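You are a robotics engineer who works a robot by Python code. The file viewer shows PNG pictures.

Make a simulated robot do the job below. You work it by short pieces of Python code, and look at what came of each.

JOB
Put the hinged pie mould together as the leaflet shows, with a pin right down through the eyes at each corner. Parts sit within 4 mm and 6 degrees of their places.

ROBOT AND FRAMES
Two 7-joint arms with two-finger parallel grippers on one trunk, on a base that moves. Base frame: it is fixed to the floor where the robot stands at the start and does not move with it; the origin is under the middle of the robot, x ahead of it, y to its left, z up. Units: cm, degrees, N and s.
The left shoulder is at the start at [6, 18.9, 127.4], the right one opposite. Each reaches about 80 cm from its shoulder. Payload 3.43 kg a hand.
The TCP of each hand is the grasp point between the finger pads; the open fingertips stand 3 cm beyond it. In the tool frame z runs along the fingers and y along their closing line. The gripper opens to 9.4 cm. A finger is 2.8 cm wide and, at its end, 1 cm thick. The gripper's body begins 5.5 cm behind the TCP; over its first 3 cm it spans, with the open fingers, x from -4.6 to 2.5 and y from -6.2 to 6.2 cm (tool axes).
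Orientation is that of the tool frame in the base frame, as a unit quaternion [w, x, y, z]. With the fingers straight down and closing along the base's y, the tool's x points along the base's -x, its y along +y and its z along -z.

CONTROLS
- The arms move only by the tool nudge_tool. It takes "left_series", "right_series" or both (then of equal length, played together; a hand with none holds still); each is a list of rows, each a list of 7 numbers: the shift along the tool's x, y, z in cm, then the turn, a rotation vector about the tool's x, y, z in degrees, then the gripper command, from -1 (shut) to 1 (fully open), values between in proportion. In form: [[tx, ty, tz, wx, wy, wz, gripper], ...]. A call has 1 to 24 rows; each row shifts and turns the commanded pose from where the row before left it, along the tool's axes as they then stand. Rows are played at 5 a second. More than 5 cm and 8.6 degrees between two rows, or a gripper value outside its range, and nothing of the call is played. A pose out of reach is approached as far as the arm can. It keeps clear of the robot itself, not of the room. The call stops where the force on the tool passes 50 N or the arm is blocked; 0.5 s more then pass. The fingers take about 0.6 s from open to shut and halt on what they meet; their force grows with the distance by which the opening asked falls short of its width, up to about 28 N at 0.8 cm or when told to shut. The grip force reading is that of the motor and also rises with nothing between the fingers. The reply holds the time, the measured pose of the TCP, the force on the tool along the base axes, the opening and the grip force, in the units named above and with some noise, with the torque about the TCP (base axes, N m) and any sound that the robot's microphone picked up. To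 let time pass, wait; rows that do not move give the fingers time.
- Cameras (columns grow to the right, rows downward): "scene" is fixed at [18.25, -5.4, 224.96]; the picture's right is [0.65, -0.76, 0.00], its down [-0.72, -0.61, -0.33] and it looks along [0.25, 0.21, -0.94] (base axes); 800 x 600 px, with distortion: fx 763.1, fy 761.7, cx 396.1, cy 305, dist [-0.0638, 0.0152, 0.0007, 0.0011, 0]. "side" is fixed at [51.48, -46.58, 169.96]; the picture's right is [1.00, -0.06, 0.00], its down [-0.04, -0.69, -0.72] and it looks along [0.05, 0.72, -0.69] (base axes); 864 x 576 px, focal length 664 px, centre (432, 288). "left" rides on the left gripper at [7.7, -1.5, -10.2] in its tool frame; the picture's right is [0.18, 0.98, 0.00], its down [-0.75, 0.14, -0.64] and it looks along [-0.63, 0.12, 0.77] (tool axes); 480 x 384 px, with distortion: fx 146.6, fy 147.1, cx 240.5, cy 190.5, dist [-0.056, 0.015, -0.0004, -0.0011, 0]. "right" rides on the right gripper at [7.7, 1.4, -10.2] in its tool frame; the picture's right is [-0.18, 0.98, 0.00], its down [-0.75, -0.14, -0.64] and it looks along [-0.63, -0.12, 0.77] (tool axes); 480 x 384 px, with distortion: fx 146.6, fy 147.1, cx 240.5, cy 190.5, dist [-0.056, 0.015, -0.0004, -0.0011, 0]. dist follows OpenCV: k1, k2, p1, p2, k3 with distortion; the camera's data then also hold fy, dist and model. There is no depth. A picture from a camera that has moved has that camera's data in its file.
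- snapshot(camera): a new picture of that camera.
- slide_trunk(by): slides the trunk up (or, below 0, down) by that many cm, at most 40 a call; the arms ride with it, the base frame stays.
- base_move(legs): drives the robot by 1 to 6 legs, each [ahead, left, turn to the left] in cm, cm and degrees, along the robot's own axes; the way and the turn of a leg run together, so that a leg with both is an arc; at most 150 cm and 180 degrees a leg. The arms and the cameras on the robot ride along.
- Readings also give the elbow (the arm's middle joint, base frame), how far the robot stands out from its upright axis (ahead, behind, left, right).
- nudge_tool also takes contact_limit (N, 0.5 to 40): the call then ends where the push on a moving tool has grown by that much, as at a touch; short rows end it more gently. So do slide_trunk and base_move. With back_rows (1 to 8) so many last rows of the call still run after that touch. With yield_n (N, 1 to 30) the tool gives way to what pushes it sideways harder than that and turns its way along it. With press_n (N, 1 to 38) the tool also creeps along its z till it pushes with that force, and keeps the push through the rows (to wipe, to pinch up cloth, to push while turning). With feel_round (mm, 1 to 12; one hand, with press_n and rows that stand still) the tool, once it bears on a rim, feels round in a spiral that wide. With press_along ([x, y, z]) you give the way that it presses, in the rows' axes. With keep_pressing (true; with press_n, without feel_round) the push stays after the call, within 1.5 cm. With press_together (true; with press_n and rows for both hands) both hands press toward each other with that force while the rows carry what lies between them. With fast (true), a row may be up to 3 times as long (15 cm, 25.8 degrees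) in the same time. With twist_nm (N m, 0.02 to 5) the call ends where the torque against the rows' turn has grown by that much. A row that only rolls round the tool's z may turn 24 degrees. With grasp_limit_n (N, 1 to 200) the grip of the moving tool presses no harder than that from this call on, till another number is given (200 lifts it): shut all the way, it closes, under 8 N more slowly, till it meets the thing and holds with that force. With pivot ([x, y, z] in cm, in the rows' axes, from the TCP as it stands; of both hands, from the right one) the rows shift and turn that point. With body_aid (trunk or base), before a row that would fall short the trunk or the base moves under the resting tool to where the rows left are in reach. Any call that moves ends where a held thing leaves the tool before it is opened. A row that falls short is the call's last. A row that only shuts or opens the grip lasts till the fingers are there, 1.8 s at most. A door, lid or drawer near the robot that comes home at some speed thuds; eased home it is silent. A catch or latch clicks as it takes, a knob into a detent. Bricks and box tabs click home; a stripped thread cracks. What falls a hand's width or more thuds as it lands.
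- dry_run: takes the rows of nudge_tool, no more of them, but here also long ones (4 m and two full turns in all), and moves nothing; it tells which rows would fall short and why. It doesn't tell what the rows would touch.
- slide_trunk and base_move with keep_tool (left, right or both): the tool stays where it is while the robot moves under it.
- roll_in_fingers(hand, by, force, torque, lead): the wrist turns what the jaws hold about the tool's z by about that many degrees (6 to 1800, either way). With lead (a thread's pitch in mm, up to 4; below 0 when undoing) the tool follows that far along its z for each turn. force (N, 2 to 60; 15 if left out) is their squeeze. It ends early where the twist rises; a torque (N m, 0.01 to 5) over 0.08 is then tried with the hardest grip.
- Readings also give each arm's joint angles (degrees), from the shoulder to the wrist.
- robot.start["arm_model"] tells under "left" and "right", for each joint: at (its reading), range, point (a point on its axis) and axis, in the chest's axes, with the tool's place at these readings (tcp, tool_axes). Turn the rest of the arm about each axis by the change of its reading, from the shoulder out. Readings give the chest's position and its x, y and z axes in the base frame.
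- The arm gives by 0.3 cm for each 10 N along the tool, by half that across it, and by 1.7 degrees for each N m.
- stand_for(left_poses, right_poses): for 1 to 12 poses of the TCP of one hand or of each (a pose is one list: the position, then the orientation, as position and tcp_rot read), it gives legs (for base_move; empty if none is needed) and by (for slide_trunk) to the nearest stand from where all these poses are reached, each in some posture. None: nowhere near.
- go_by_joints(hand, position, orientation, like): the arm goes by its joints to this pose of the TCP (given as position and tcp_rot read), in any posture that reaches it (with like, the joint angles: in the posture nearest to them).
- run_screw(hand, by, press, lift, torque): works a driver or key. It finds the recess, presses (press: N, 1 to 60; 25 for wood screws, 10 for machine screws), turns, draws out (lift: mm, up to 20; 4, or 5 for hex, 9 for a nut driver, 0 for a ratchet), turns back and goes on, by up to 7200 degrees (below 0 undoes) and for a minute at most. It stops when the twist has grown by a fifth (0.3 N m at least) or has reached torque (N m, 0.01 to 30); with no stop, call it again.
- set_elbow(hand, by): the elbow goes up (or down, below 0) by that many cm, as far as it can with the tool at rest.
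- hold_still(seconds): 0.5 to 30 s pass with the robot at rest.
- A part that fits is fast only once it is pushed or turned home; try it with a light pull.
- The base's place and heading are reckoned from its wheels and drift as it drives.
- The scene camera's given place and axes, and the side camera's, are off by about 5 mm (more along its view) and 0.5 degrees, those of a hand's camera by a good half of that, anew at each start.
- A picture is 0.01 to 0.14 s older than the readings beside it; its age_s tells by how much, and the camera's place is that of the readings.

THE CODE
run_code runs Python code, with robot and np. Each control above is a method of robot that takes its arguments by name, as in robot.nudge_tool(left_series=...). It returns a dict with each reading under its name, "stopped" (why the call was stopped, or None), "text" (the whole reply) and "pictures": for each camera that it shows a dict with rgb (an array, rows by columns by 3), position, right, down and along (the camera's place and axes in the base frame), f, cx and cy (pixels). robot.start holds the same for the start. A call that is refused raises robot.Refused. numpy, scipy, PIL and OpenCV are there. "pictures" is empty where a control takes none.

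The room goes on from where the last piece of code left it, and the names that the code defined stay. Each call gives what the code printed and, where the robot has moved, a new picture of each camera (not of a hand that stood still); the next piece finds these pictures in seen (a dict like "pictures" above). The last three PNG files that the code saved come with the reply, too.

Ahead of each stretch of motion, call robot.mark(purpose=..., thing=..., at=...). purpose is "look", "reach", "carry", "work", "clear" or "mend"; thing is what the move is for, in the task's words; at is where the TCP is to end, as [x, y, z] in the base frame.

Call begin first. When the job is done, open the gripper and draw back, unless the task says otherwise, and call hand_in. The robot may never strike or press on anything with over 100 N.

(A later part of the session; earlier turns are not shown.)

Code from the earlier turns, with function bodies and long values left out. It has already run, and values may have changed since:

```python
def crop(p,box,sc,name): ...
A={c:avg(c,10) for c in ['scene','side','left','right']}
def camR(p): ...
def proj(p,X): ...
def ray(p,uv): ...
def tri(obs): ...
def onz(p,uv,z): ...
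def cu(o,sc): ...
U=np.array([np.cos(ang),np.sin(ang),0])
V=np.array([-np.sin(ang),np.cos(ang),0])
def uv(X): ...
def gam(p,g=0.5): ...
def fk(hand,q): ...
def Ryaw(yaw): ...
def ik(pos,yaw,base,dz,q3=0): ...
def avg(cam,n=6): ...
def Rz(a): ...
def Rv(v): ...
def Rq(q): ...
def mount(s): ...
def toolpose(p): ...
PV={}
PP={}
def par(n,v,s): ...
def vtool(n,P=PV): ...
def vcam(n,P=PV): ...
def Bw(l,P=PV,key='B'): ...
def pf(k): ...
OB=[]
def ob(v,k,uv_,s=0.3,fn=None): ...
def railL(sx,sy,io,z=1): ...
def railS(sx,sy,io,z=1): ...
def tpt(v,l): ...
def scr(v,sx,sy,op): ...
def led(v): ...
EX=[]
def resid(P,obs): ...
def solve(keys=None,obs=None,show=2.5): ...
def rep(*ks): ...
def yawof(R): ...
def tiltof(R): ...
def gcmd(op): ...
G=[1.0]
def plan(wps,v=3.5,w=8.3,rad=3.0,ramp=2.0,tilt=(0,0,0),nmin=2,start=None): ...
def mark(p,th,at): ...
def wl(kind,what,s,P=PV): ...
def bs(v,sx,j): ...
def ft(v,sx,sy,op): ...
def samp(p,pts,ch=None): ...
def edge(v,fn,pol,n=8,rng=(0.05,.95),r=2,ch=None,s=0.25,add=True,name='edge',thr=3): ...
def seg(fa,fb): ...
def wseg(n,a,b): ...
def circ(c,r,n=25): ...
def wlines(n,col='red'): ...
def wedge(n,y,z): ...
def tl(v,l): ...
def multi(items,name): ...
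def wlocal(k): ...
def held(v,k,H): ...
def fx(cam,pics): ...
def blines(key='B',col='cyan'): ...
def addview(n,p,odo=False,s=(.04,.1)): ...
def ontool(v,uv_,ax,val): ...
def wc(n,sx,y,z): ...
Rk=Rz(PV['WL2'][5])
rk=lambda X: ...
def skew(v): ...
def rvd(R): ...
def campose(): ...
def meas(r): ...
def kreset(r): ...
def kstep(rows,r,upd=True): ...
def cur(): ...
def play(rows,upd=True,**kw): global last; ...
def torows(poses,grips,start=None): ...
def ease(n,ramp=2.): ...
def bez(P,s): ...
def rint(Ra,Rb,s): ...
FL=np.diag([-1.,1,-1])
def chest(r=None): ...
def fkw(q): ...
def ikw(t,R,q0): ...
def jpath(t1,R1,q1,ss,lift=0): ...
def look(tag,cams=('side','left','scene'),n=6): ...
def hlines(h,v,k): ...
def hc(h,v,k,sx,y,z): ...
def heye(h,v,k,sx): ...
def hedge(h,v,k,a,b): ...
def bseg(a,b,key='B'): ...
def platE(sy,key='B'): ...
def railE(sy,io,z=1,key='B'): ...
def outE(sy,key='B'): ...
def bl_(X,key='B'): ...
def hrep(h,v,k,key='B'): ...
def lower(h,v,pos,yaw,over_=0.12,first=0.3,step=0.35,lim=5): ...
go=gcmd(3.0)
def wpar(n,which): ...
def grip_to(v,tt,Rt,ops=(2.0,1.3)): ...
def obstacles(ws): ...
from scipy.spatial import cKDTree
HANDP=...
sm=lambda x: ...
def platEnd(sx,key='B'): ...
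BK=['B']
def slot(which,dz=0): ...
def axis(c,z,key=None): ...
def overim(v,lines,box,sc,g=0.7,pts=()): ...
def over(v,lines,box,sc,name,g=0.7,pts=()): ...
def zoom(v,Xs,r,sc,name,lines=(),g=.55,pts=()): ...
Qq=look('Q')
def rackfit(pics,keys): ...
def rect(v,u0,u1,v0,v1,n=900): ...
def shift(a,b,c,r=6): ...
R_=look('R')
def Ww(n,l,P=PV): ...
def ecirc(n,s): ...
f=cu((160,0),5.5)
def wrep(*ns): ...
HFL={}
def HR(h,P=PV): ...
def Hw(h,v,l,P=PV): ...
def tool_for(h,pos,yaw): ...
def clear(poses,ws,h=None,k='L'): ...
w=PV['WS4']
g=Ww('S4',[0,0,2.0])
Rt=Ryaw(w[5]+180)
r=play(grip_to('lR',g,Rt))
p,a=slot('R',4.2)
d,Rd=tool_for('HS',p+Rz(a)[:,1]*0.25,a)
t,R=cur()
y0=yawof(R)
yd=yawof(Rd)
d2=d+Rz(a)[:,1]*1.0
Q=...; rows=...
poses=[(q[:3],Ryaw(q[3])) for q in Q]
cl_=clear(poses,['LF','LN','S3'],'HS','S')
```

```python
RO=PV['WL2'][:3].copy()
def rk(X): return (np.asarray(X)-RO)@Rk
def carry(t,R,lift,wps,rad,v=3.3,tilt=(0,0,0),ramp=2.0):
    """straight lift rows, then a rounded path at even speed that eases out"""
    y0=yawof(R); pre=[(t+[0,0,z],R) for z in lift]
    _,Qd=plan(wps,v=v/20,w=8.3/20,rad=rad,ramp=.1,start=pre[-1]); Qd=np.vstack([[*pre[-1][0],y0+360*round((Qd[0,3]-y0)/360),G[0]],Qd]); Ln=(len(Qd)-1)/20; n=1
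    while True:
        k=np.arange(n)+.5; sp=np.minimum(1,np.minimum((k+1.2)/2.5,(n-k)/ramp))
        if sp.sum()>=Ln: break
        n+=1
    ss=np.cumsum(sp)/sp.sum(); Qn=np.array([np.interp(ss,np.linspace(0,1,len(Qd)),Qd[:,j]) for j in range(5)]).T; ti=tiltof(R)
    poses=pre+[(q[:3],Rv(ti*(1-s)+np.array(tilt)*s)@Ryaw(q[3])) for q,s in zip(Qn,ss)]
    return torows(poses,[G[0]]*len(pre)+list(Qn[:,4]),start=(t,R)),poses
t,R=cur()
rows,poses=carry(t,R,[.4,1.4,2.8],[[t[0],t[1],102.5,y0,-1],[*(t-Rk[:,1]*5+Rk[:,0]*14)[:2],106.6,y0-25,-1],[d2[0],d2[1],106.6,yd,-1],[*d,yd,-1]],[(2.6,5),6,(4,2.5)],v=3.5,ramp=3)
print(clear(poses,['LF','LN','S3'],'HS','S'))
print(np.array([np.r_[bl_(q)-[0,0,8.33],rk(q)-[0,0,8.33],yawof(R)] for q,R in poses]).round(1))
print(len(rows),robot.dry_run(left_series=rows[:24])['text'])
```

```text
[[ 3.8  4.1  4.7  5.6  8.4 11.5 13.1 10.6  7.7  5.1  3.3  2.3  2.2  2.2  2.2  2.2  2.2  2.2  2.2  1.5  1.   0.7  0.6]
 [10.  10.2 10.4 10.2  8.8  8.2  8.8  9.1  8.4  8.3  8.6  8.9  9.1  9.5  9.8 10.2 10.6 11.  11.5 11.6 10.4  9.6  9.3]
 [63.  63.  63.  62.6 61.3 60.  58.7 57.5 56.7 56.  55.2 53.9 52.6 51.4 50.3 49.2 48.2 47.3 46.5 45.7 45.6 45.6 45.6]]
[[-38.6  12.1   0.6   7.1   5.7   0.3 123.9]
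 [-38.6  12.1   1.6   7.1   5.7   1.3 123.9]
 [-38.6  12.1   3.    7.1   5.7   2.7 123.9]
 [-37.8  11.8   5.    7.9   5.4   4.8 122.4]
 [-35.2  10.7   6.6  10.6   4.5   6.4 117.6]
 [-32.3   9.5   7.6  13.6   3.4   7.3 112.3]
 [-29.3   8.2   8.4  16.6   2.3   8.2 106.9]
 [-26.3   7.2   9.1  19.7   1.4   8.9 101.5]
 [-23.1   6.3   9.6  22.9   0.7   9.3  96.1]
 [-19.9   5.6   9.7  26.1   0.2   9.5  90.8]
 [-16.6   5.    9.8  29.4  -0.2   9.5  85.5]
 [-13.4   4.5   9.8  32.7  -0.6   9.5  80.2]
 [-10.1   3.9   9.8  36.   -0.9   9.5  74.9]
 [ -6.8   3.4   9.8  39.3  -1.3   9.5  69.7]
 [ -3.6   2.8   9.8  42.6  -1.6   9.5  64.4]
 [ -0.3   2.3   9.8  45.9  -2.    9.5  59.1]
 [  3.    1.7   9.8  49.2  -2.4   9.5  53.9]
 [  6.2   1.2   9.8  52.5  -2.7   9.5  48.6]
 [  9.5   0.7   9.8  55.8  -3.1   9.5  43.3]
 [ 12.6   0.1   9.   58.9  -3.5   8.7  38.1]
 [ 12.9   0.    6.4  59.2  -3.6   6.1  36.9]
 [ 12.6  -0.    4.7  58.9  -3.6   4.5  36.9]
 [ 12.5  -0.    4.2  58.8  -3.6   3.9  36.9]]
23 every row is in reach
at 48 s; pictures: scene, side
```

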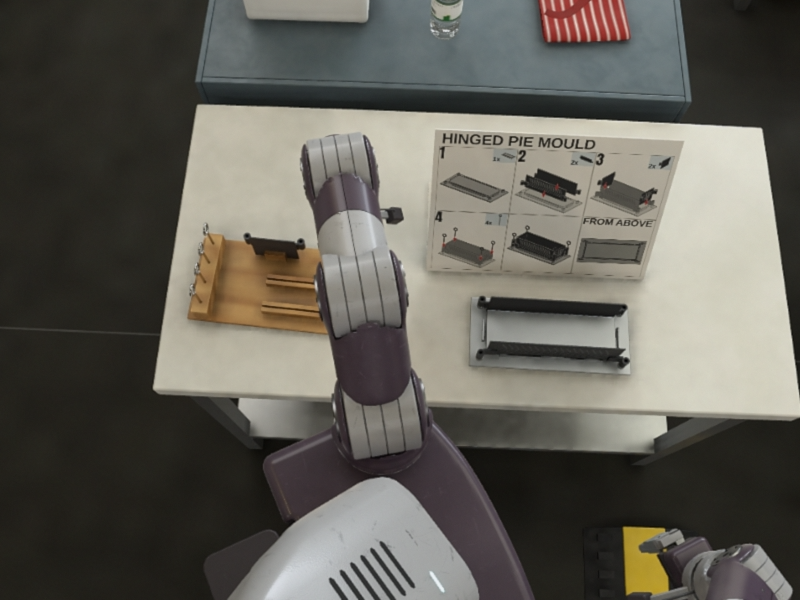

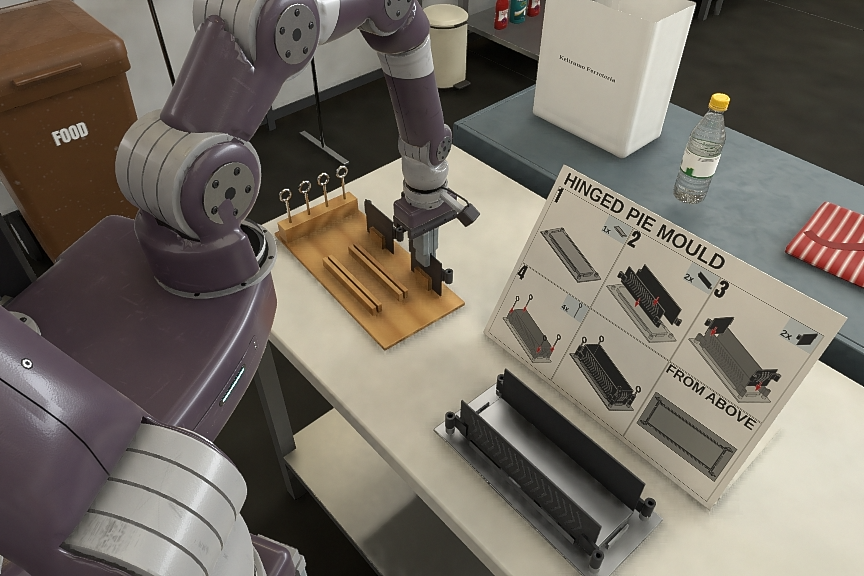

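```python
p,a=slot('R',4.4); d,Rd=tool_for('HS',p+Rz(a)[:,1]*0.5,a); d2=d+Rz(a)[:,1]*1.8
rows,poses=carry(t,R,[.4,1.4,2.9],[[t[0],t[1],102.5,y0,-1],[*(t-Rk[:,1]*5+Rk[:,0]*14)[:2],106.6,y0-25,-1],[d2[0],d2[1],106.6,yd,-1],[*d,yd,-1]],[(2.6,5),6,(3.5,2.5)],v=3.5,ramp=3)
print(np.array([bl_(q)-[0,0,8.33] for q,R in poses[-6:]]).round(1))
dd=robot.dry_run(left_series=rows)['text']; assert 'every row' in dd
mark('carry','first short wall',slot('R',8.33)[0]); play(rows)
S_=look('S',('side','left','scene','right'))
ls=hlines('HS','lS','S')+blines()+wlines('LF','yellow')+wlines('LN','yellow')
over('lS',ls,(195,70,315,190),11,'a.png',g=.7); over('sideS',ls,(575,440,700,576),10,'b.png')
over('sceneS',ls,(595,280,675,385),10,'c.png')
```

```text
[[ 7.   1.2  9.8]
 [10.3  0.7  9.8]
 [13.5  0.1  9.1]
 [13.4 -0.   6.5]
 [12.9 -0.   4.9]
 [12.7 -0.   4.4]]
n 23 | tcp [ 77.704 -10.405 101.182] yaw 36.89 tilt [0.041 0.05 ] innov [ 0.012 -0.01  -0.07   0.06   0.078  0.037] 
  F [0.5, 0.6, -2.0] M [0.02, 0.03, 0.01] op 0.21 28.2 q [3.0, 58.2, 21.8, 62.3, -0.1, 37.7, 59.2]
at 54 s; pictures: scene, left, side, a.png, b.png, c.png
```

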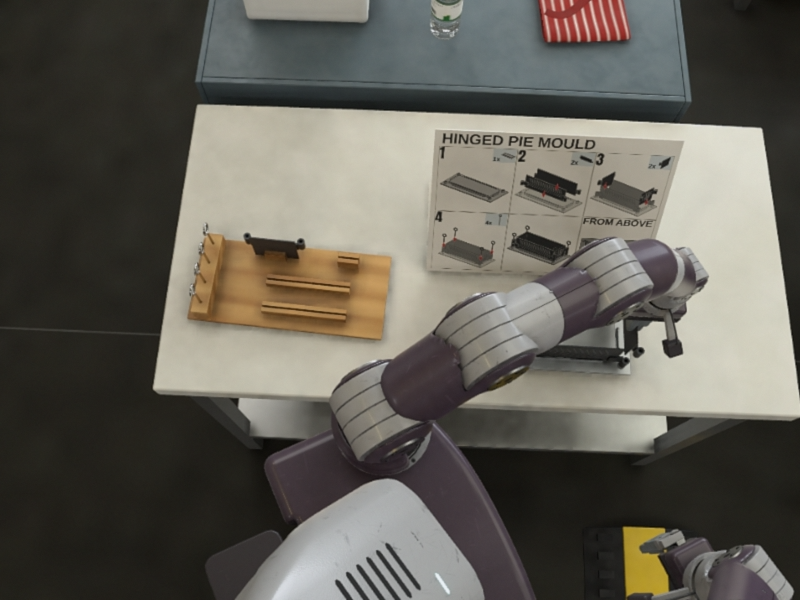

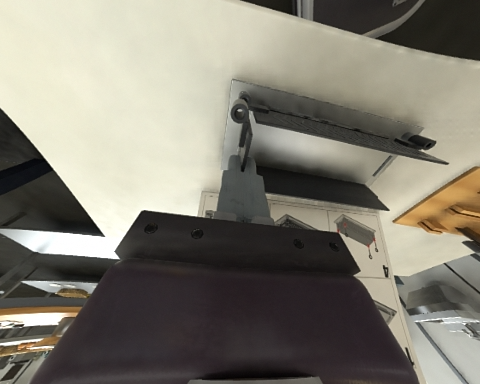

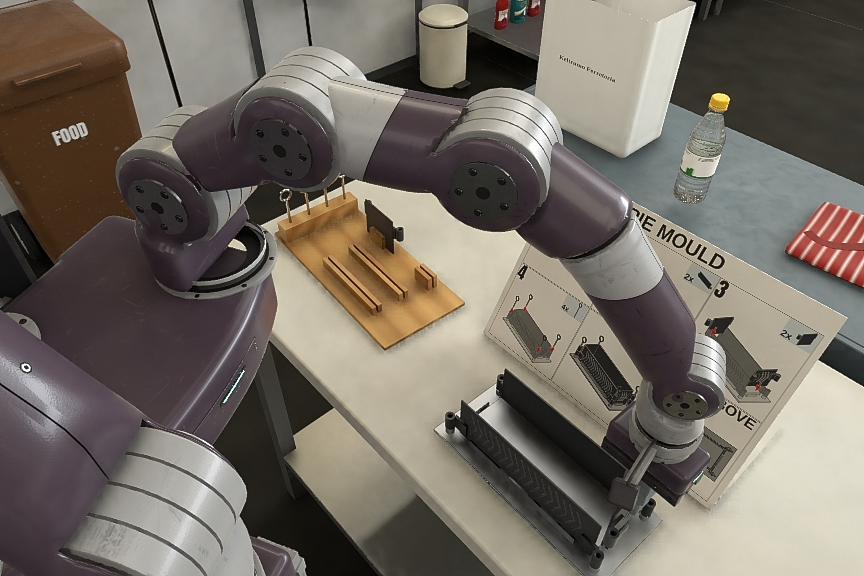

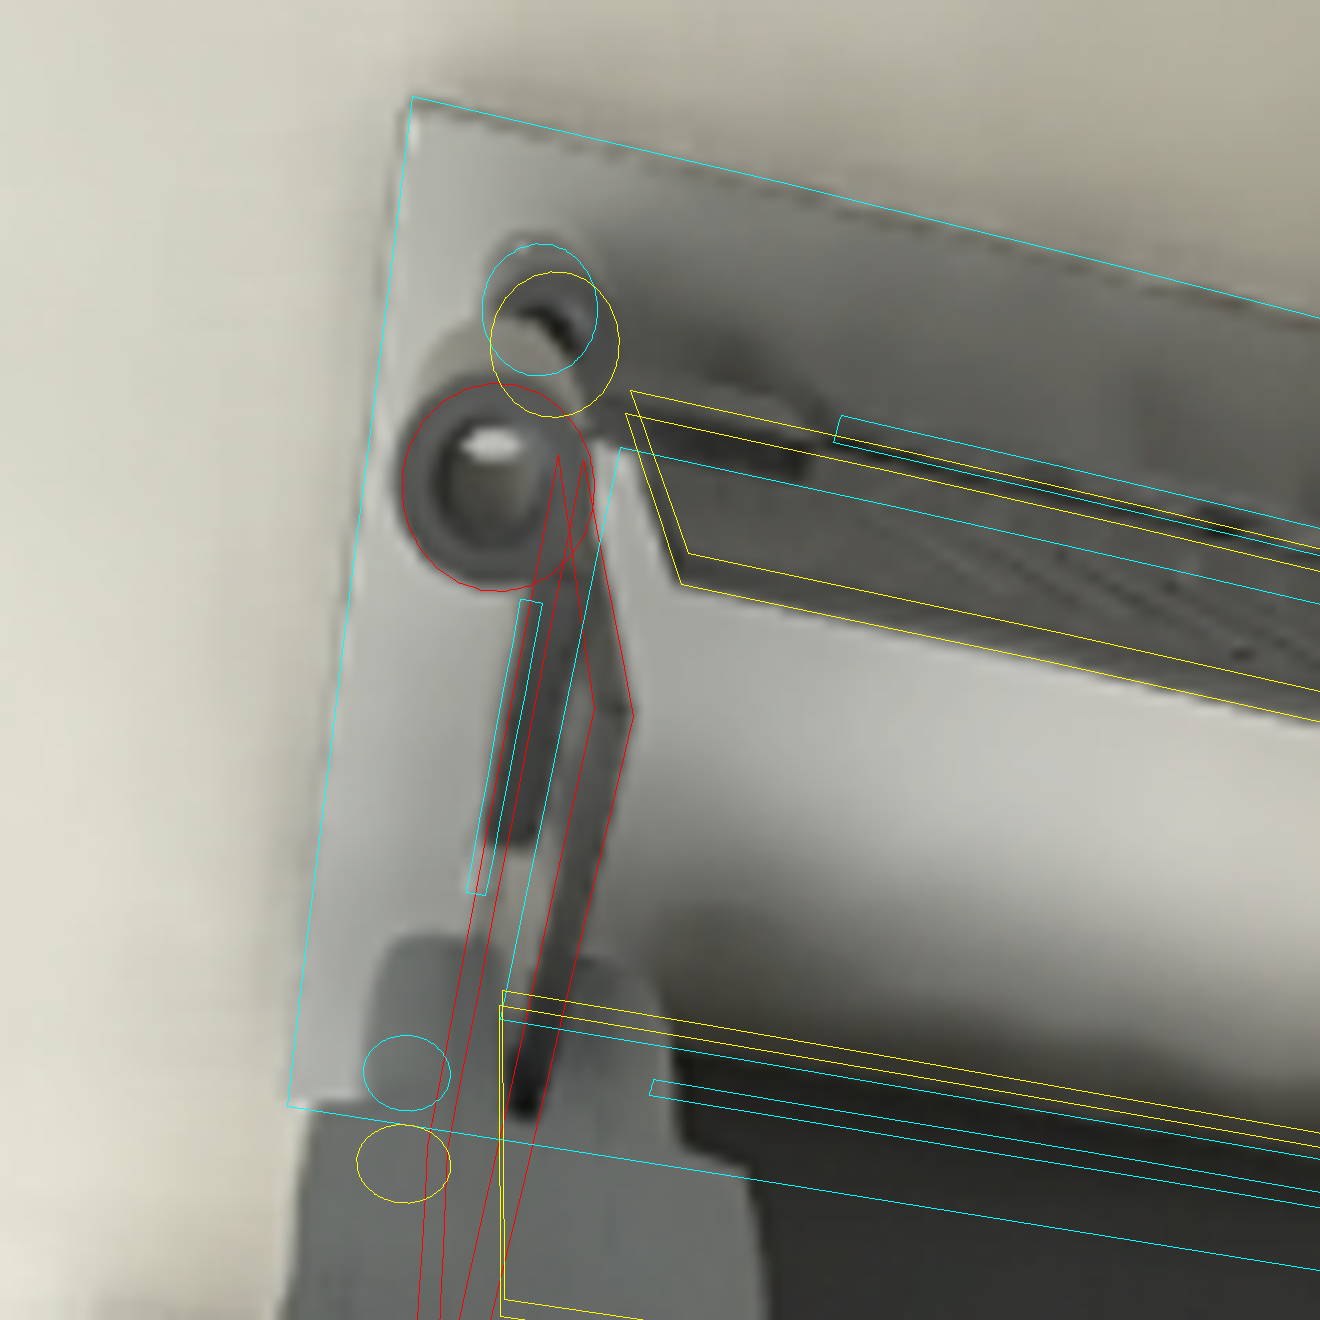

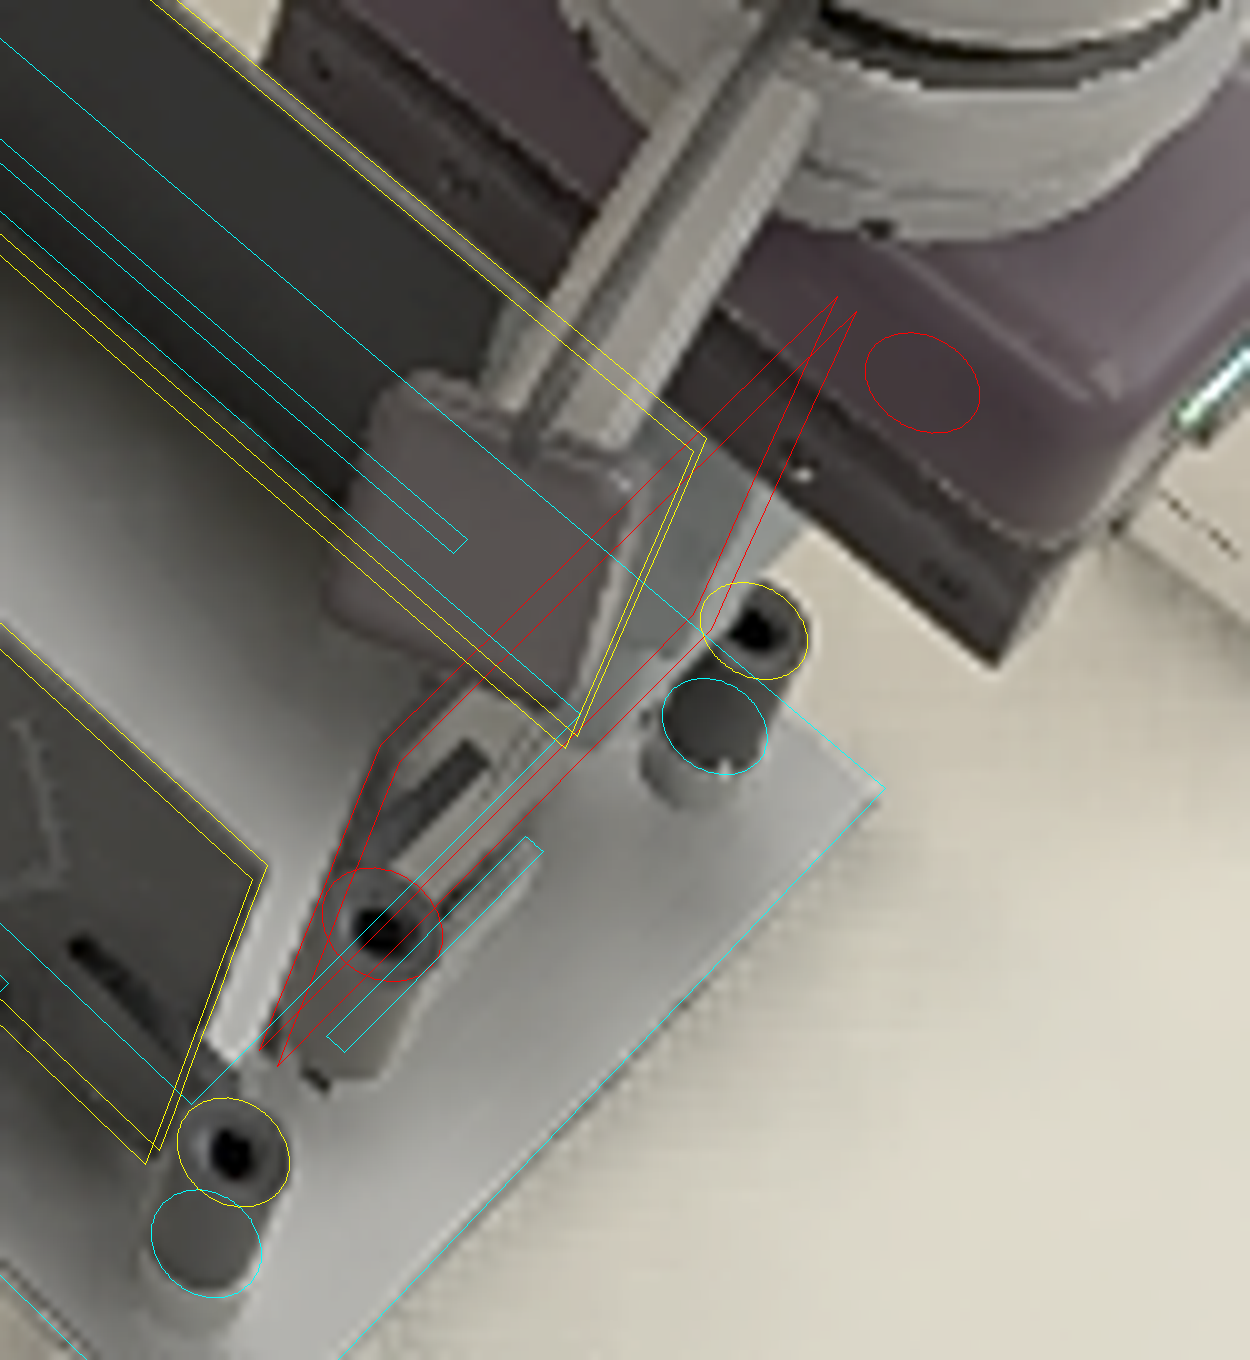

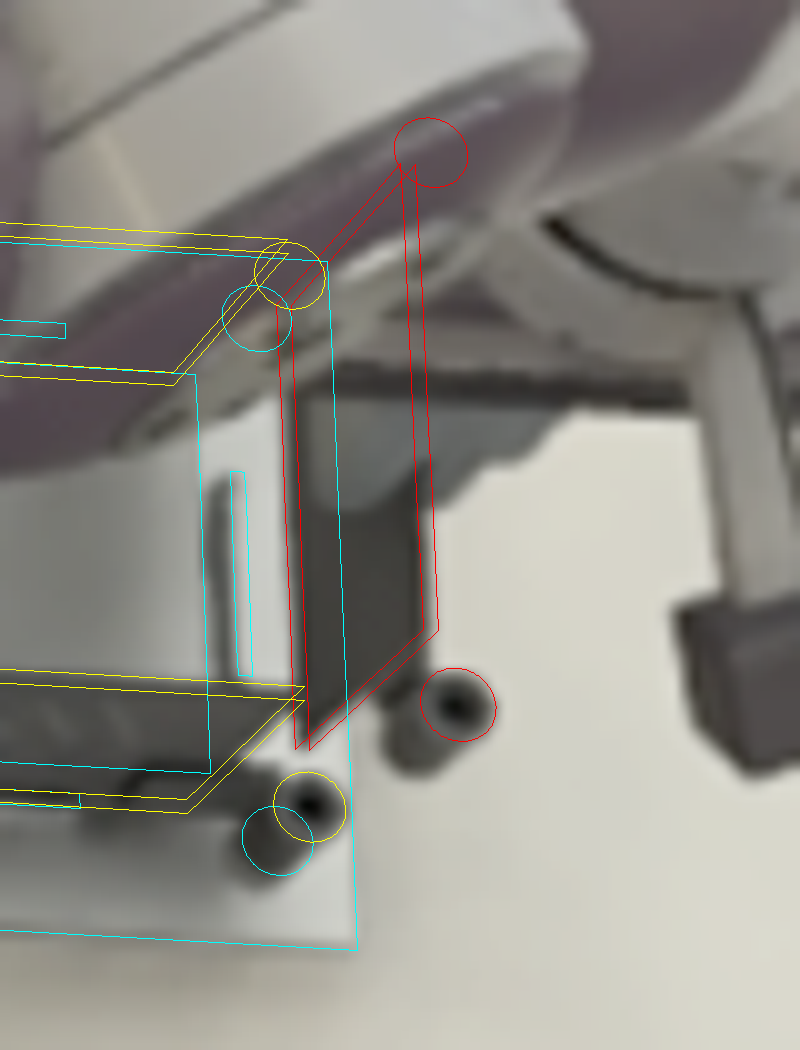

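```python
h,v='HS','lS'
f=cu((195,70),11); ob(v,'e',f(494,481),.25,heye(h,v,'S',1)); ob(v,'e',f(618,713),.4,hc(h,v,'S',1,0,1)); ob(v,'baseNR',f(405,97),.4); ob(v,'c',f(681,586),.3,wc('LN',-1,-1,1))
f=cu((575,440),10); ob('sideS','e',f(379,932),.2,heye(h,v,'S',1)); ob('sideS','e',f(381,745),.4,hc(h,v,'S',1,-1,1))
for j,q in [(0,(943,581)),(2,(459,182)),(3,(321,68))]: ob('sideS','bs',f(*q),.35,bs(v,1,j))
f=cu((595,280),10); ob('sceneS','e',f(455,707),.25,heye(h,v,'S',1))
print(edge(v,wedge('LN',-1,1),1,rng=(.05,.9))); print(edge(v,wedge('LF',1,1),-1,rng=(.05,.8),n=5))
print(edge(v,hedge(h,v,'S',(-1,-1,1),(1,-1,1)),1,rng=(.8,.97),n=3))
print(edge('sceneS',hedge(h,v,'S',(-1,-1,0),(1,-1,0)),1,rng=(.3,.8),n=4)); print(edge('sceneS',hedge(h,v,'S',(-1,1,1),(1,1,1)),-1,rng=(.8,.95),n=2))
print(edge('sideS',hedge(h,v,'S',(1,-1,0),(1,-1,1)),-1,rng=(.1,.9),n=4))
solve(show=4); rep('HS','v_lS','B'); hrep(h,v,'S'); wrep('LF','LN'); print(bl_(slot('R')[0]))
```

```text
[0.35 0.3  0.4  0.4  0.35 0.45 0.45 0.35]
[-0.1  -0.1   0.15  0.05 -0.1 ]
[0.15 0.2  0.2 ]
[-0.    0.25 -0.05 -0.  ]
[0.55 0.7 ]
[-0.45 -0.4  -0.35 -0.4 ]
rms 0.7310666059070179
   lC edge [1.403 0.   ]
   lC edge [-1.219  0.   ]
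HS [ 0.045 -0.012  8.379  0.167  0.101 -0.029] +- [0.043 0.02  0.06  0.157 0.322 0.136]
v_lS [-0.016  0.013 -0.003 -0.015 -0.021  0.012] +- [0.027 0.027 0.031 0.065 0.069 0.06 ]
B [ 70.06   -0.215  88.506 -53.127] +- [0.021 0.022 0.042 0.045]
bottom [12.719  4.205  4.281] top [12.704  4.22  11.853] eye [13.638  5.059 10.286]
bottom [12.729 -4.307  4.298] top [12.714 -4.292 11.87 ] eye [13.649 -5.135 10.307]
LF bot [-12.001   4.218   0.006] top [-12.001   4.218   7.577] eye [-13.224   5.151   3.558]
LF bot [11.874  4.201  0.005] top [11.874  4.201  7.577] eye [13.098  5.132  3.557]
LN bot [11.833 -4.175  0.001] top [11.833 -4.168  7.573] eye [13.056 -5.104  3.554]
LN bot [-12.042  -4.161   0.001] top [-12.042  -4.153   7.572] eye [-13.267  -5.088   3.554]
[12.228 -0.     0.   ]
at 54 s; pictures: none, as the robot has not moved
```

```python
r=lower('HS','lS',*slot('R'),over_=0.15,first=0.4,step=.45,lim=4)
T_=look('T')
ls=hlines('HS','lT','S')+wlines('LF','yellow')+wlines('LN','yellow')
over('lT',[],(195,70,315,190),8,'a.png',g=.7); over('sideT',ls,(575,440,700,576),9,'b.png')
hrep('HS','lT','S')
for k in ['baseNL','baseFR','eyeLFL','eyeLNR','LNtopL','LNtopR','LFtopL']:
    print(k,shift(S_['side'],T_['side'],proj(vcam('side'),pf(k)(PV))[0],4))
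```

```text
shift [-0.26   0.404 -4.289] turn [ 0.159 -0.024 -0.065]
n 12 | tcp [77.414 -9.962 96.81 ] yaw 36.85 tilt [-0.047  0.13 ] innov None 
  F [0.7, -0.3, -0.5] M [-0.06, 0.01, 0.0] op 0.21 27.9 q [3.5, 64.3, 22.2, 58.9, 0.2, 34.6, 58.5]
   > stopped in row 12 (left hand): the force on the tool changed by as much as was asked; the commanded pose now lies on the row's line, as far along as the tool got
bottom [12.215  4.226 -0.092] top [12.199  4.257  7.48 ] eye [13.133  5.092  5.911]
bottom [12.216 -4.286 -0.057] top [12.199 -4.255  7.514] eye [13.134 -5.103  5.953]
baseNL (array([-0.01, -0.  ]), 0.4)
baseFR (array([4.67, 4.74]), 4.3)
eyeLFL (array([0.01, 0.02]), 0.4)
eyeLNR (array([0.01, 0.  ]), 0.5)
LNtopL (array([-1.4 , -0.98]), 28.2)
LNtopR (array([-0.  , -0.01]), 0.3)
LFtopL (array([ 0.01, -0.01]), 0.6)
at 57 s; pictures: scene, left, side, a.png, b.png
```

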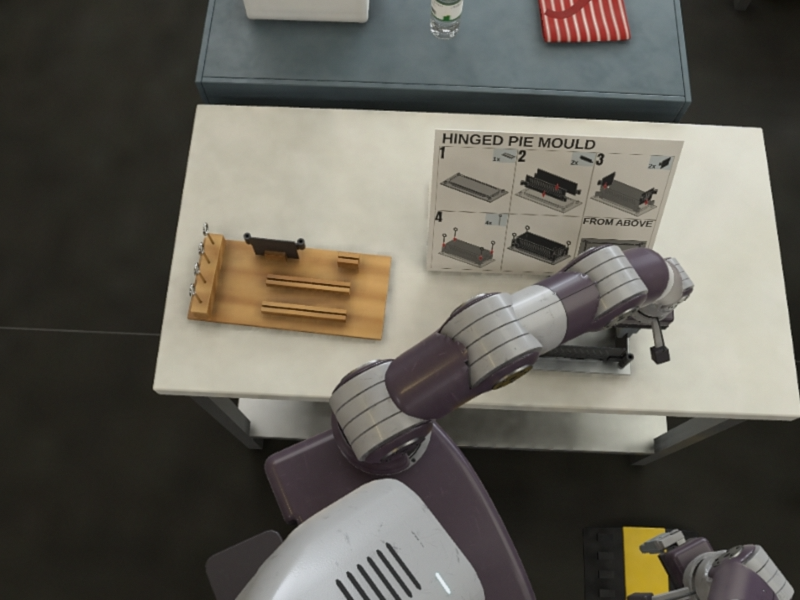

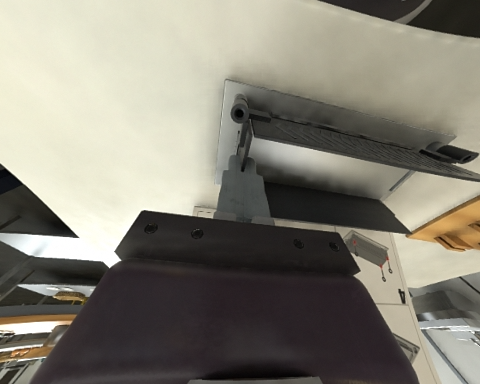

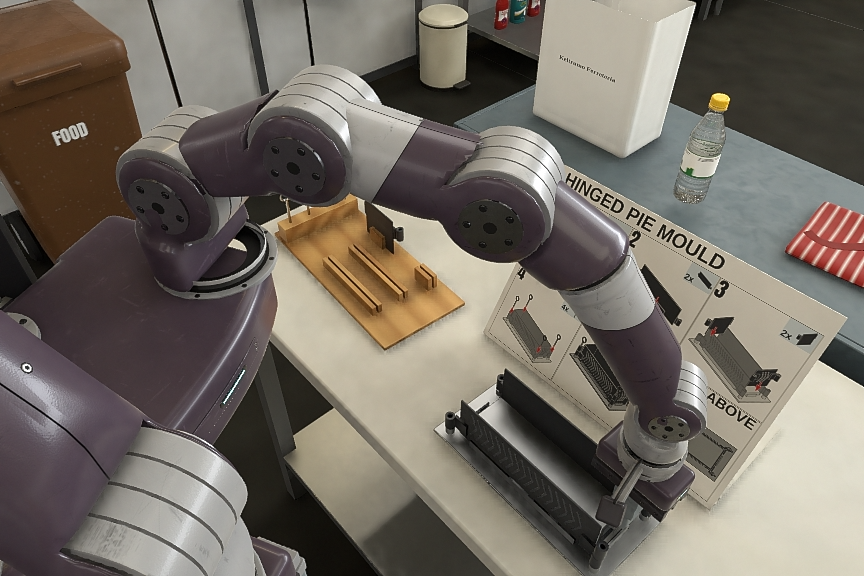

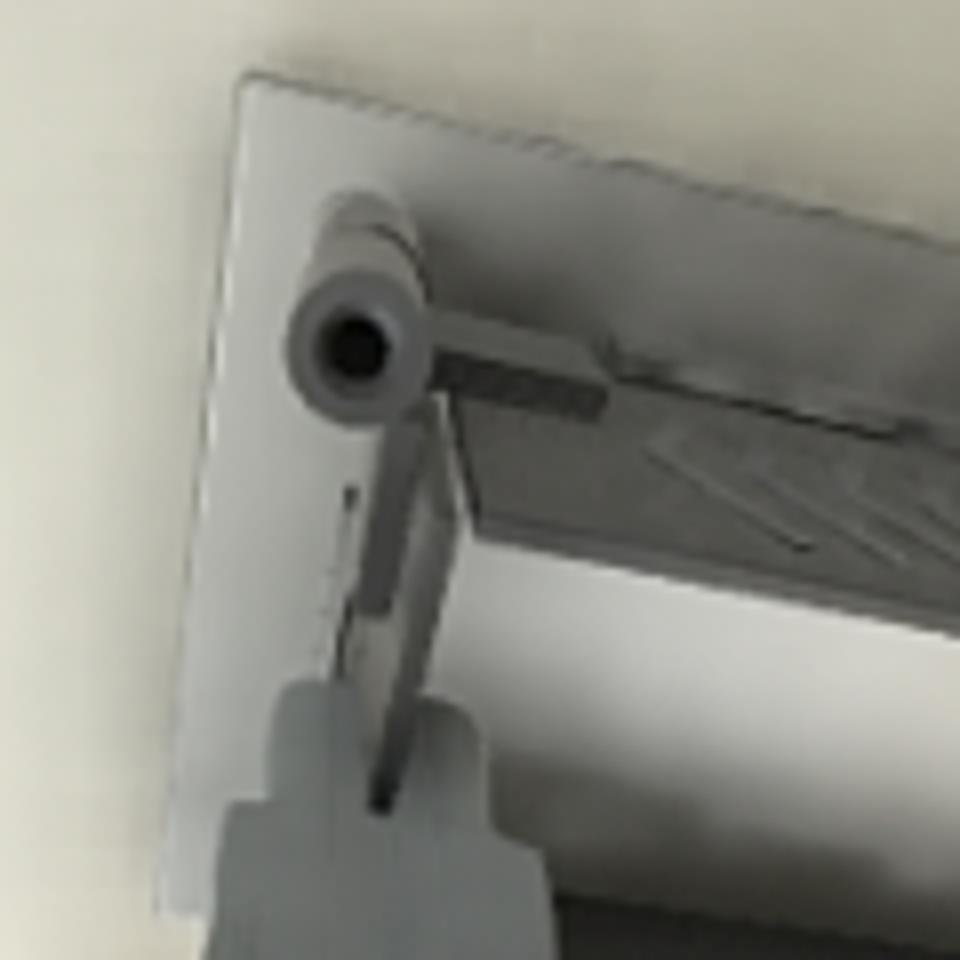

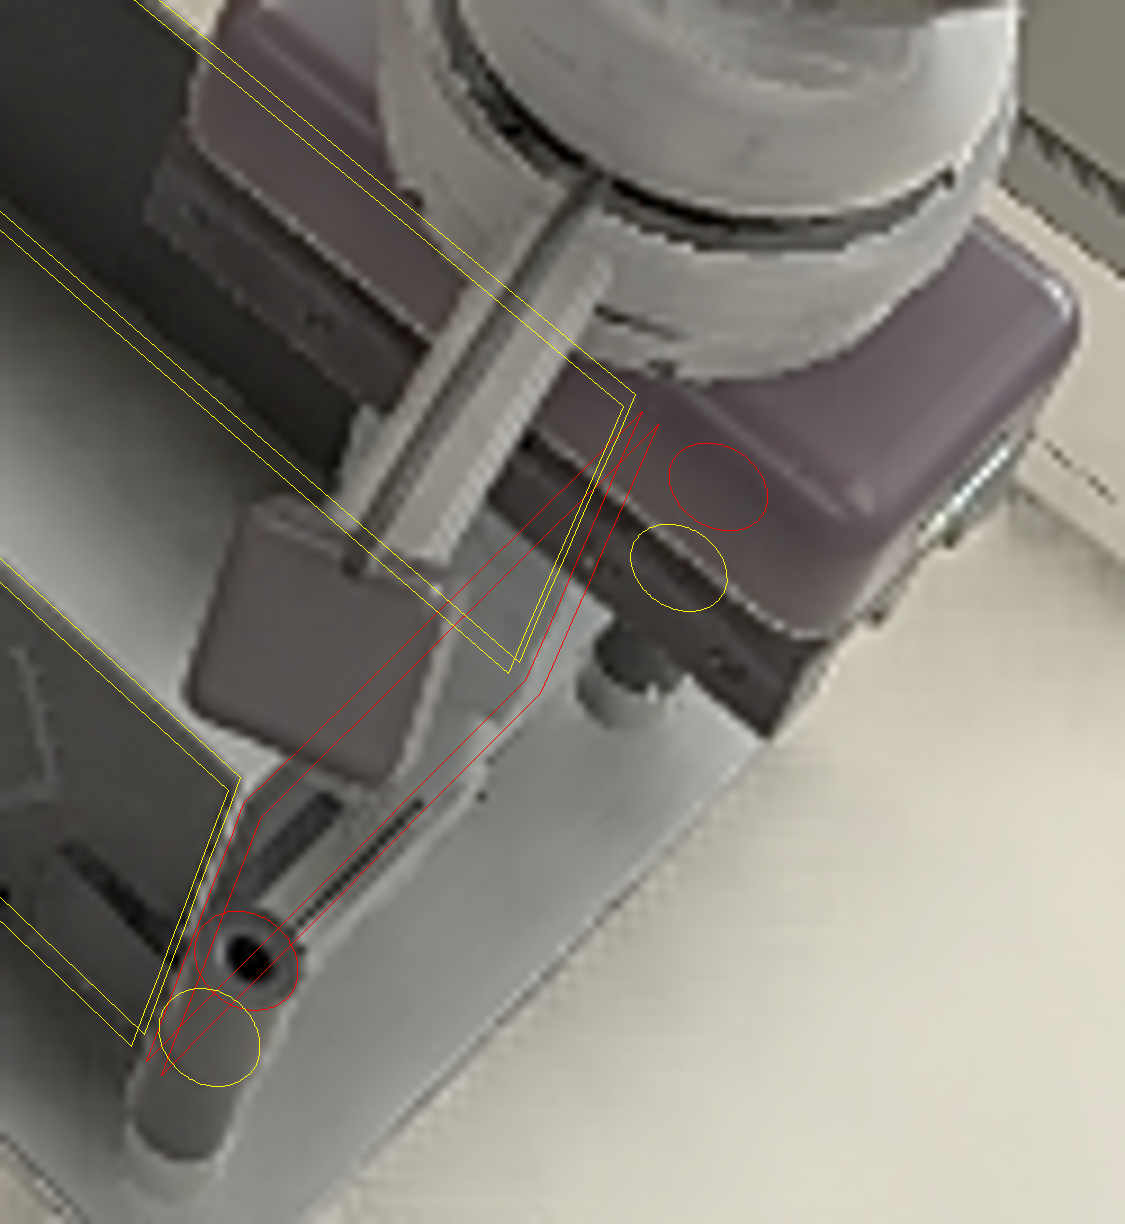

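```python
rx,RT=rackfit(T_,[(k,c) for k in('rackFR',) for c in('side','scene')]+[('pin1b','scene'),('pin4b','scene'),('eyeS1R','side'),('eyeS1R','scene'),('eyeS1L','scene')])
w=PV['WS1']; par('WS5',[*RT(w[:3]),w[3],0,w[5]+rx[2]],[.05,.05,.02,.3,.03,.15])
t,R=cur(); y0=yawof(R); w=PV['WS5']; g=Ww('S5',[0,0,2.0]); zg=w[2]+PV['dimL'][1]+0.8; yg=w[5]
mark('clear','first short wall',t+[0,0,4]); play([[0]*6+[go]])
Uu=look('U',('side','left'))
print('moved on release',shift(T_['side'],Uu['side'],proj(vcam('side'),axis('NR',6))[0],4))
t,R=cur()
rows,poses=carry(t,R,[.6,2.0,3.6],[[*(t+V*6)[:2],102.4,y0-6,go],[*(g-Rk[:,1]*3+Rk[:,0]*22)[:2],102.4,yg+28,go],[g[0],g[1],102.4,yg,go],[g[0],g[1],zg,yg,go]],[(5,5),8,(5,2.5)],v=4.2,ramp=2.5)
cl_=clear(poses,['LF','LN','S5']); print(cl_)
dd=robot.dry_run(left_series=rows)['text']; print(len(rows),dd); assert 'every row' in dd and cl_[1].min()>3
mark('reach','second short wall',poses[-1][0]); play(rows)
V_=look('V'); wpar('SR','R')
over('lV',wlines('S5'),(190,60,330,230),7,'a.png')
fz=zoom(['sideV','sideV','sceneV','sceneV'],[axis('NR',4.5),axis('FR',4.5)]*2,16,12,'b.png')
```

```text
rackFR side [ 1.32 -0.58] 4.7
rackFR scene [ 0.5  -1.48] 1.8
pin1b scene [ 0.68 -0.38] 1.1
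pin4b scene [ 0.25 -0.36] 1.6
eyeS1R side [ 1.09 -0.3 ] 5.8
eyeS1R scene [ 0.33 -0.97] 2.8
eyeS1L scene [ 0.34 -0.64] 1.5
rack [0.215 0.05  0.348] 0.05972236180546986
n 1 | tcp [77.416 -9.927 96.837] yaw 36.66 tilt [ 0.1   -0.004] innov [ 0.004  0.069  0.053  0.293 -0.267 -0.369] 
  F [-1.5, -0.2, 0.0] M [0.04, 0.0, -0.03] op 3.03 0.0 q [3.3, 64.1, 22.3, 59.0, -0.4, 34.4, 58.7]
   > left_mean force: [0.0, -0.03, -0.01]
moved on release (array([0.8 , 0.88]), 3.4)
[[ 2.8  2.7  3.   3.4  3.6  3.5  3.3  3.3  3.3  3.3  4.6  8.  11.8 15.8 12.8  9.3  5.8  3.5  3.   1.   0.2  0.3]
 [12.6 13.3 14.1 14.3 14.2 13.5 12.5 11.5 10.5  9.6  8.6  7.8  7.2  8.4 10.8 13.2 15.9 19.  22.3 24.8 24.6 24.5]
 [45.6 45.6 45.6 45.6 45.9 46.6 47.6 48.8 50.1 51.5 53.1 54.7 56.4 58.1 59.5 60.4 61.2 62.1 63.1 63.6 63.6 63.6]]
22 every row is in reach
n 22 | tcp [48.842 49.612 97.366] yaw -56.16 tilt [ 0.109 -0.039] innov [ 0.05   0.027  0.252  0.133 -0.073 -0.245] 
  F [0.0, 1.1, 0.1] M [-0.02, 0.0, 0.01] op 3.03 0.1 q [93.2, 55.4, 28.1, 69.9, 0.2, 26.4, -124.4]
at 63 s; pictures: scene, left, side, a.png, b.png
```

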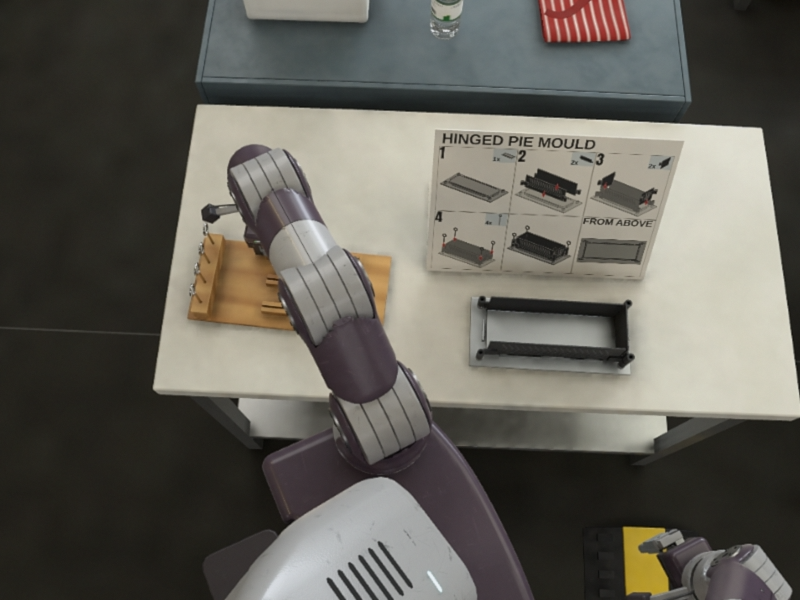

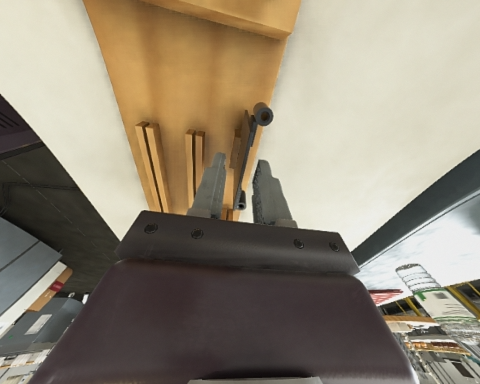

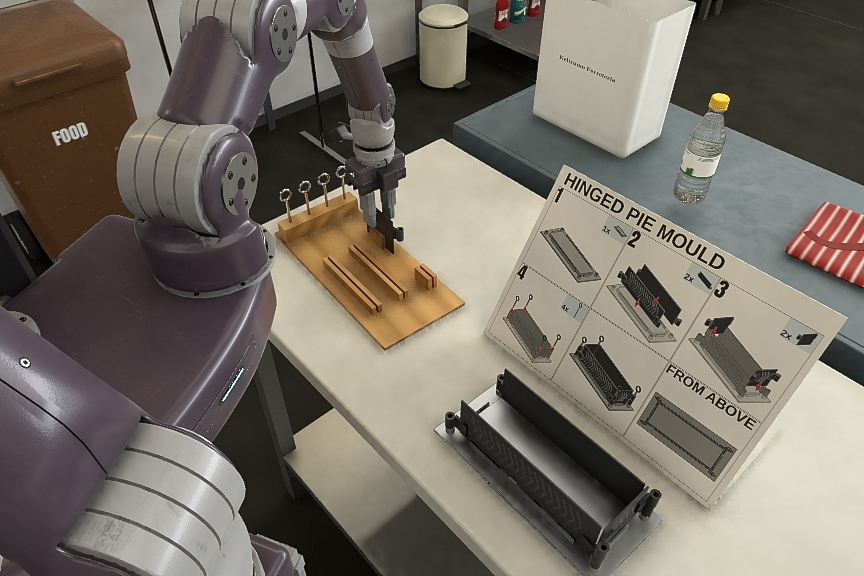

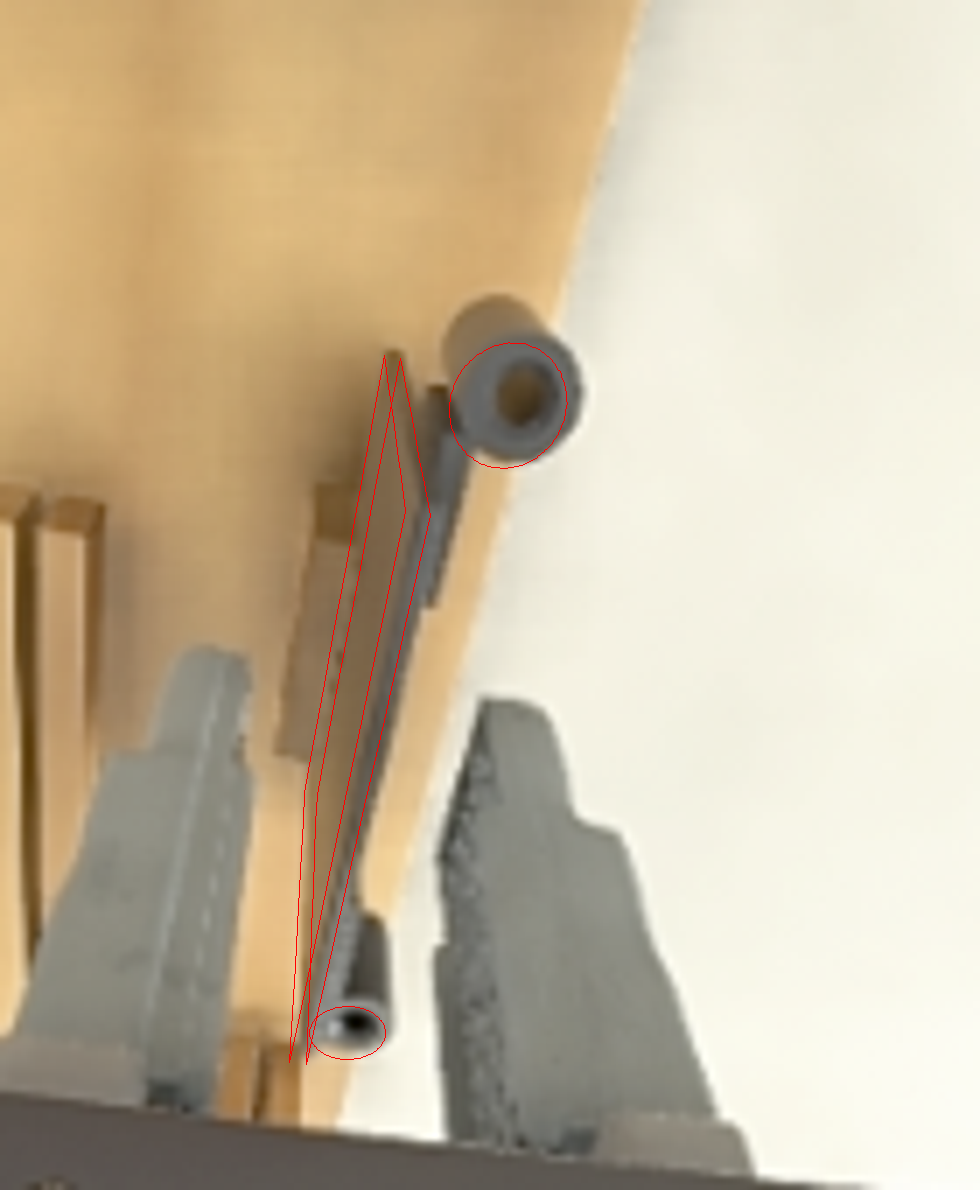

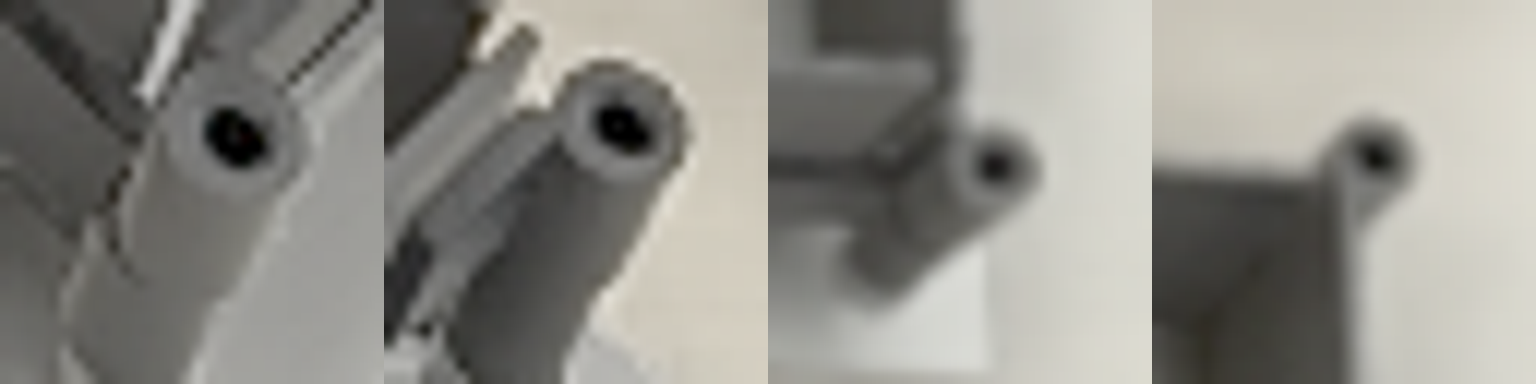

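```python
PP['WSR'][1][3]=2
ob('sideV','eyeSRR',fz(238,138),.2); ob('sideV','eyeSRL',fz(623,124),.2); ob('sceneV','eyeSRR',fz(996,165),.25); ob('sceneV','eyeSRL',fz(1374,156),.25)
print(edge('sceneV',wedge('SR',1,1),-1,rng=(.25,.8),n=4))
EX.append(lambda P:((P['WSR'][:3]-P['B'][:3])@Rz(P['B'][3]))[:1]/0.05-12.22/0.05)
f=cu((190,60),7); ob('lV','eyeS5L',f(523,399),.25); ob('lV','eyeS5R',f(354,1026),.3); ob('lV','S5botL',f(385,352),.4)
solve(show=4); rep('WS5','WSR','v_lV'); wrep('SR')
t,R=vtool('lV'); print('top in tool',[R.T@(wc('S5',s,0,1)(PV)-t) for s in(-1,0,1)],R.T@(wc('S5',0,0,0)(PV)-t))
w=PV['WS5']; g=Ww('S5',[0,0,2.0]); g[2]=w[2]+PV['dimL'][1]+0.85; Rt=Ryaw(w[5]); assert np.linalg.norm(g-t)<.5
r=play(grip_to('lV',g,Rt)); assert 0.15<r['left_opening']<0.4
par('HW',[0,0,8.42,0,0,0],[.1,.03,.1,.3,.4,.15])
p,a=slot('L',4.4); d,Rd=tool_for('HW',p+Rz(a)[:,1]*0.6,a); d2=d+Rz(a)[:,1]*1.5; t,R=cur(); y0=yawof(R); yd=yawof(Rd)
rows,poses=carry(t,R,[.4,1.4,2.9],[[t[0],t[1],102.6,y0,-1],[*(d+Rz(a)[:,1]*6)[:2],102.8,yd,-1],[*d,yd,-1]],[(2.4,5),(7,4)],v=3.0,ramp=4)
cl_=clear(poses,['LF','LN'],'HW','S'); print(cl_)
print(np.array([np.r_[bl_(q)-[0,0,8.42],rk(q)-[0,0,8.42],yawof(R)] for q,R in poses]).round(1))
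dd=robot.dry_run(left_series=rows[:24])['text']; print(len(rows),dd)
```

```text
[-0.15  0.15 -0.3  -0.  ]
rms 0.7377085148431681
   lC edge [1.376 0.   ]
   lC edge [-1.213  0.   ]
WS5 [ 48.792  49.653  88.768  -0.476  -0.003 -56.063] +- [0.036 0.035 0.019 0.249 0.03  0.129]
WSR [  77.468  -10.006   88.498   -0.282    0.    -142.861] +- [0.039 0.048 0.041 0.449 0.03  0.162]
v_lV [-0.001 -0.044  0.019  0.005 -0.013  0.02 ] +- [0.033 0.033 0.036 0.079 0.079 0.077]
SR bot [12.256  4.302 -0.004] top [12.293  4.302  7.556] eye [13.225  5.149  5.97 ]
SR bot [12.295 -4.204 -0.004] top [12.332 -4.204  7.556] eye [13.272 -5.043  5.97 ]
top in tool [array([4.351, 0.058, 1.078]), array([0.098, 0.066, 1.073]), array([-4.155,  0.075,  1.068])] [ 0.089 -0.013  8.633]
n 3 | tcp [48.808 49.65  97.121] yaw -55.89 tilt [-0.048 -0.029] innov [ 0.012 -0.119 -0.046 -0.076 -0.147  0.379] 
  F [-0.3, -0.2, -0.1] M [0.01, 0.06, -0.01] op 0.19 27.9 q [93.3, 56.0, 27.9, 69.5, 0.1, 26.5, -123.9]
[[35.4 35.5 35.7 35.2 32.6 29.9 27.3 24.7 22.2 19.7 17.3 14.9 12.6 10.3  7.9  5.5  3.4  1.8  1.2  0.8]
 [23.8 23.8 23.9 23.3 21.  18.6 16.4 14.  11.9 10.   8.5  7.6  7.4  8.   8.7  9.2  9.4  9.3  9.1  9.1]
 [63.7 63.7 63.7 63.5 62.3 61.  59.8 57.9 55.8 53.8 52.  50.3 48.8 47.5 46.5 45.9 45.5 45.5 45.5 45.5]]
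[[-52.6  12.9   0.6  -7.    5.7   0.3 -55.9]
 [-52.6  12.9   1.6  -7.    5.7   1.3 -55.9]
 [-52.6  12.9   3.1  -7.    5.7   2.8 -55.9]
 [-51.9  12.6   4.8  -6.2   5.5   4.6 -53.8]
 [-49.2  11.6   5.6  -3.5   4.6   5.4 -46.5]
 [-46.5  10.6   5.7  -0.7   3.7   5.5 -38.9]
 [-43.7   9.5   5.7   2.2   2.8   5.5 -31.3]
 [-40.9   8.4   5.7   5.    1.9   5.5 -23.7]
 [-38.1   7.4   5.8   7.8   1.    5.5 -16.1]
 [-35.4   6.3   5.8  10.6   0.1   5.5  -8.5]
 [-32.6   5.3   5.8  13.5  -0.8   5.5  -0.9]
 [-29.8   4.2   5.8  16.3  -1.7   5.6   6.7]
 [-27.1   3.1   5.8  19.1  -2.6   5.6  14.3]
 [-24.3   2.1   5.8  22.   -3.5   5.6  21.8]
 [-21.5   1.2   5.8  24.8  -4.3   5.5  28.5]
 [-18.6   0.4   5.5  27.7  -4.9   5.3  33.8]
 [-16.1   0.    5.2  30.3  -5.1   4.9  36.5]
 [-14.3  -0.    4.8  32.1  -5.1   4.5  36.9]
 [-13.2  -0.    4.5  33.2  -5.    4.2  36.9]
 [-12.8  -0.    4.4  33.5  -5.    4.1  36.9]]
20 every row is in reach
at 65 s; pictures: scene, left, side
```

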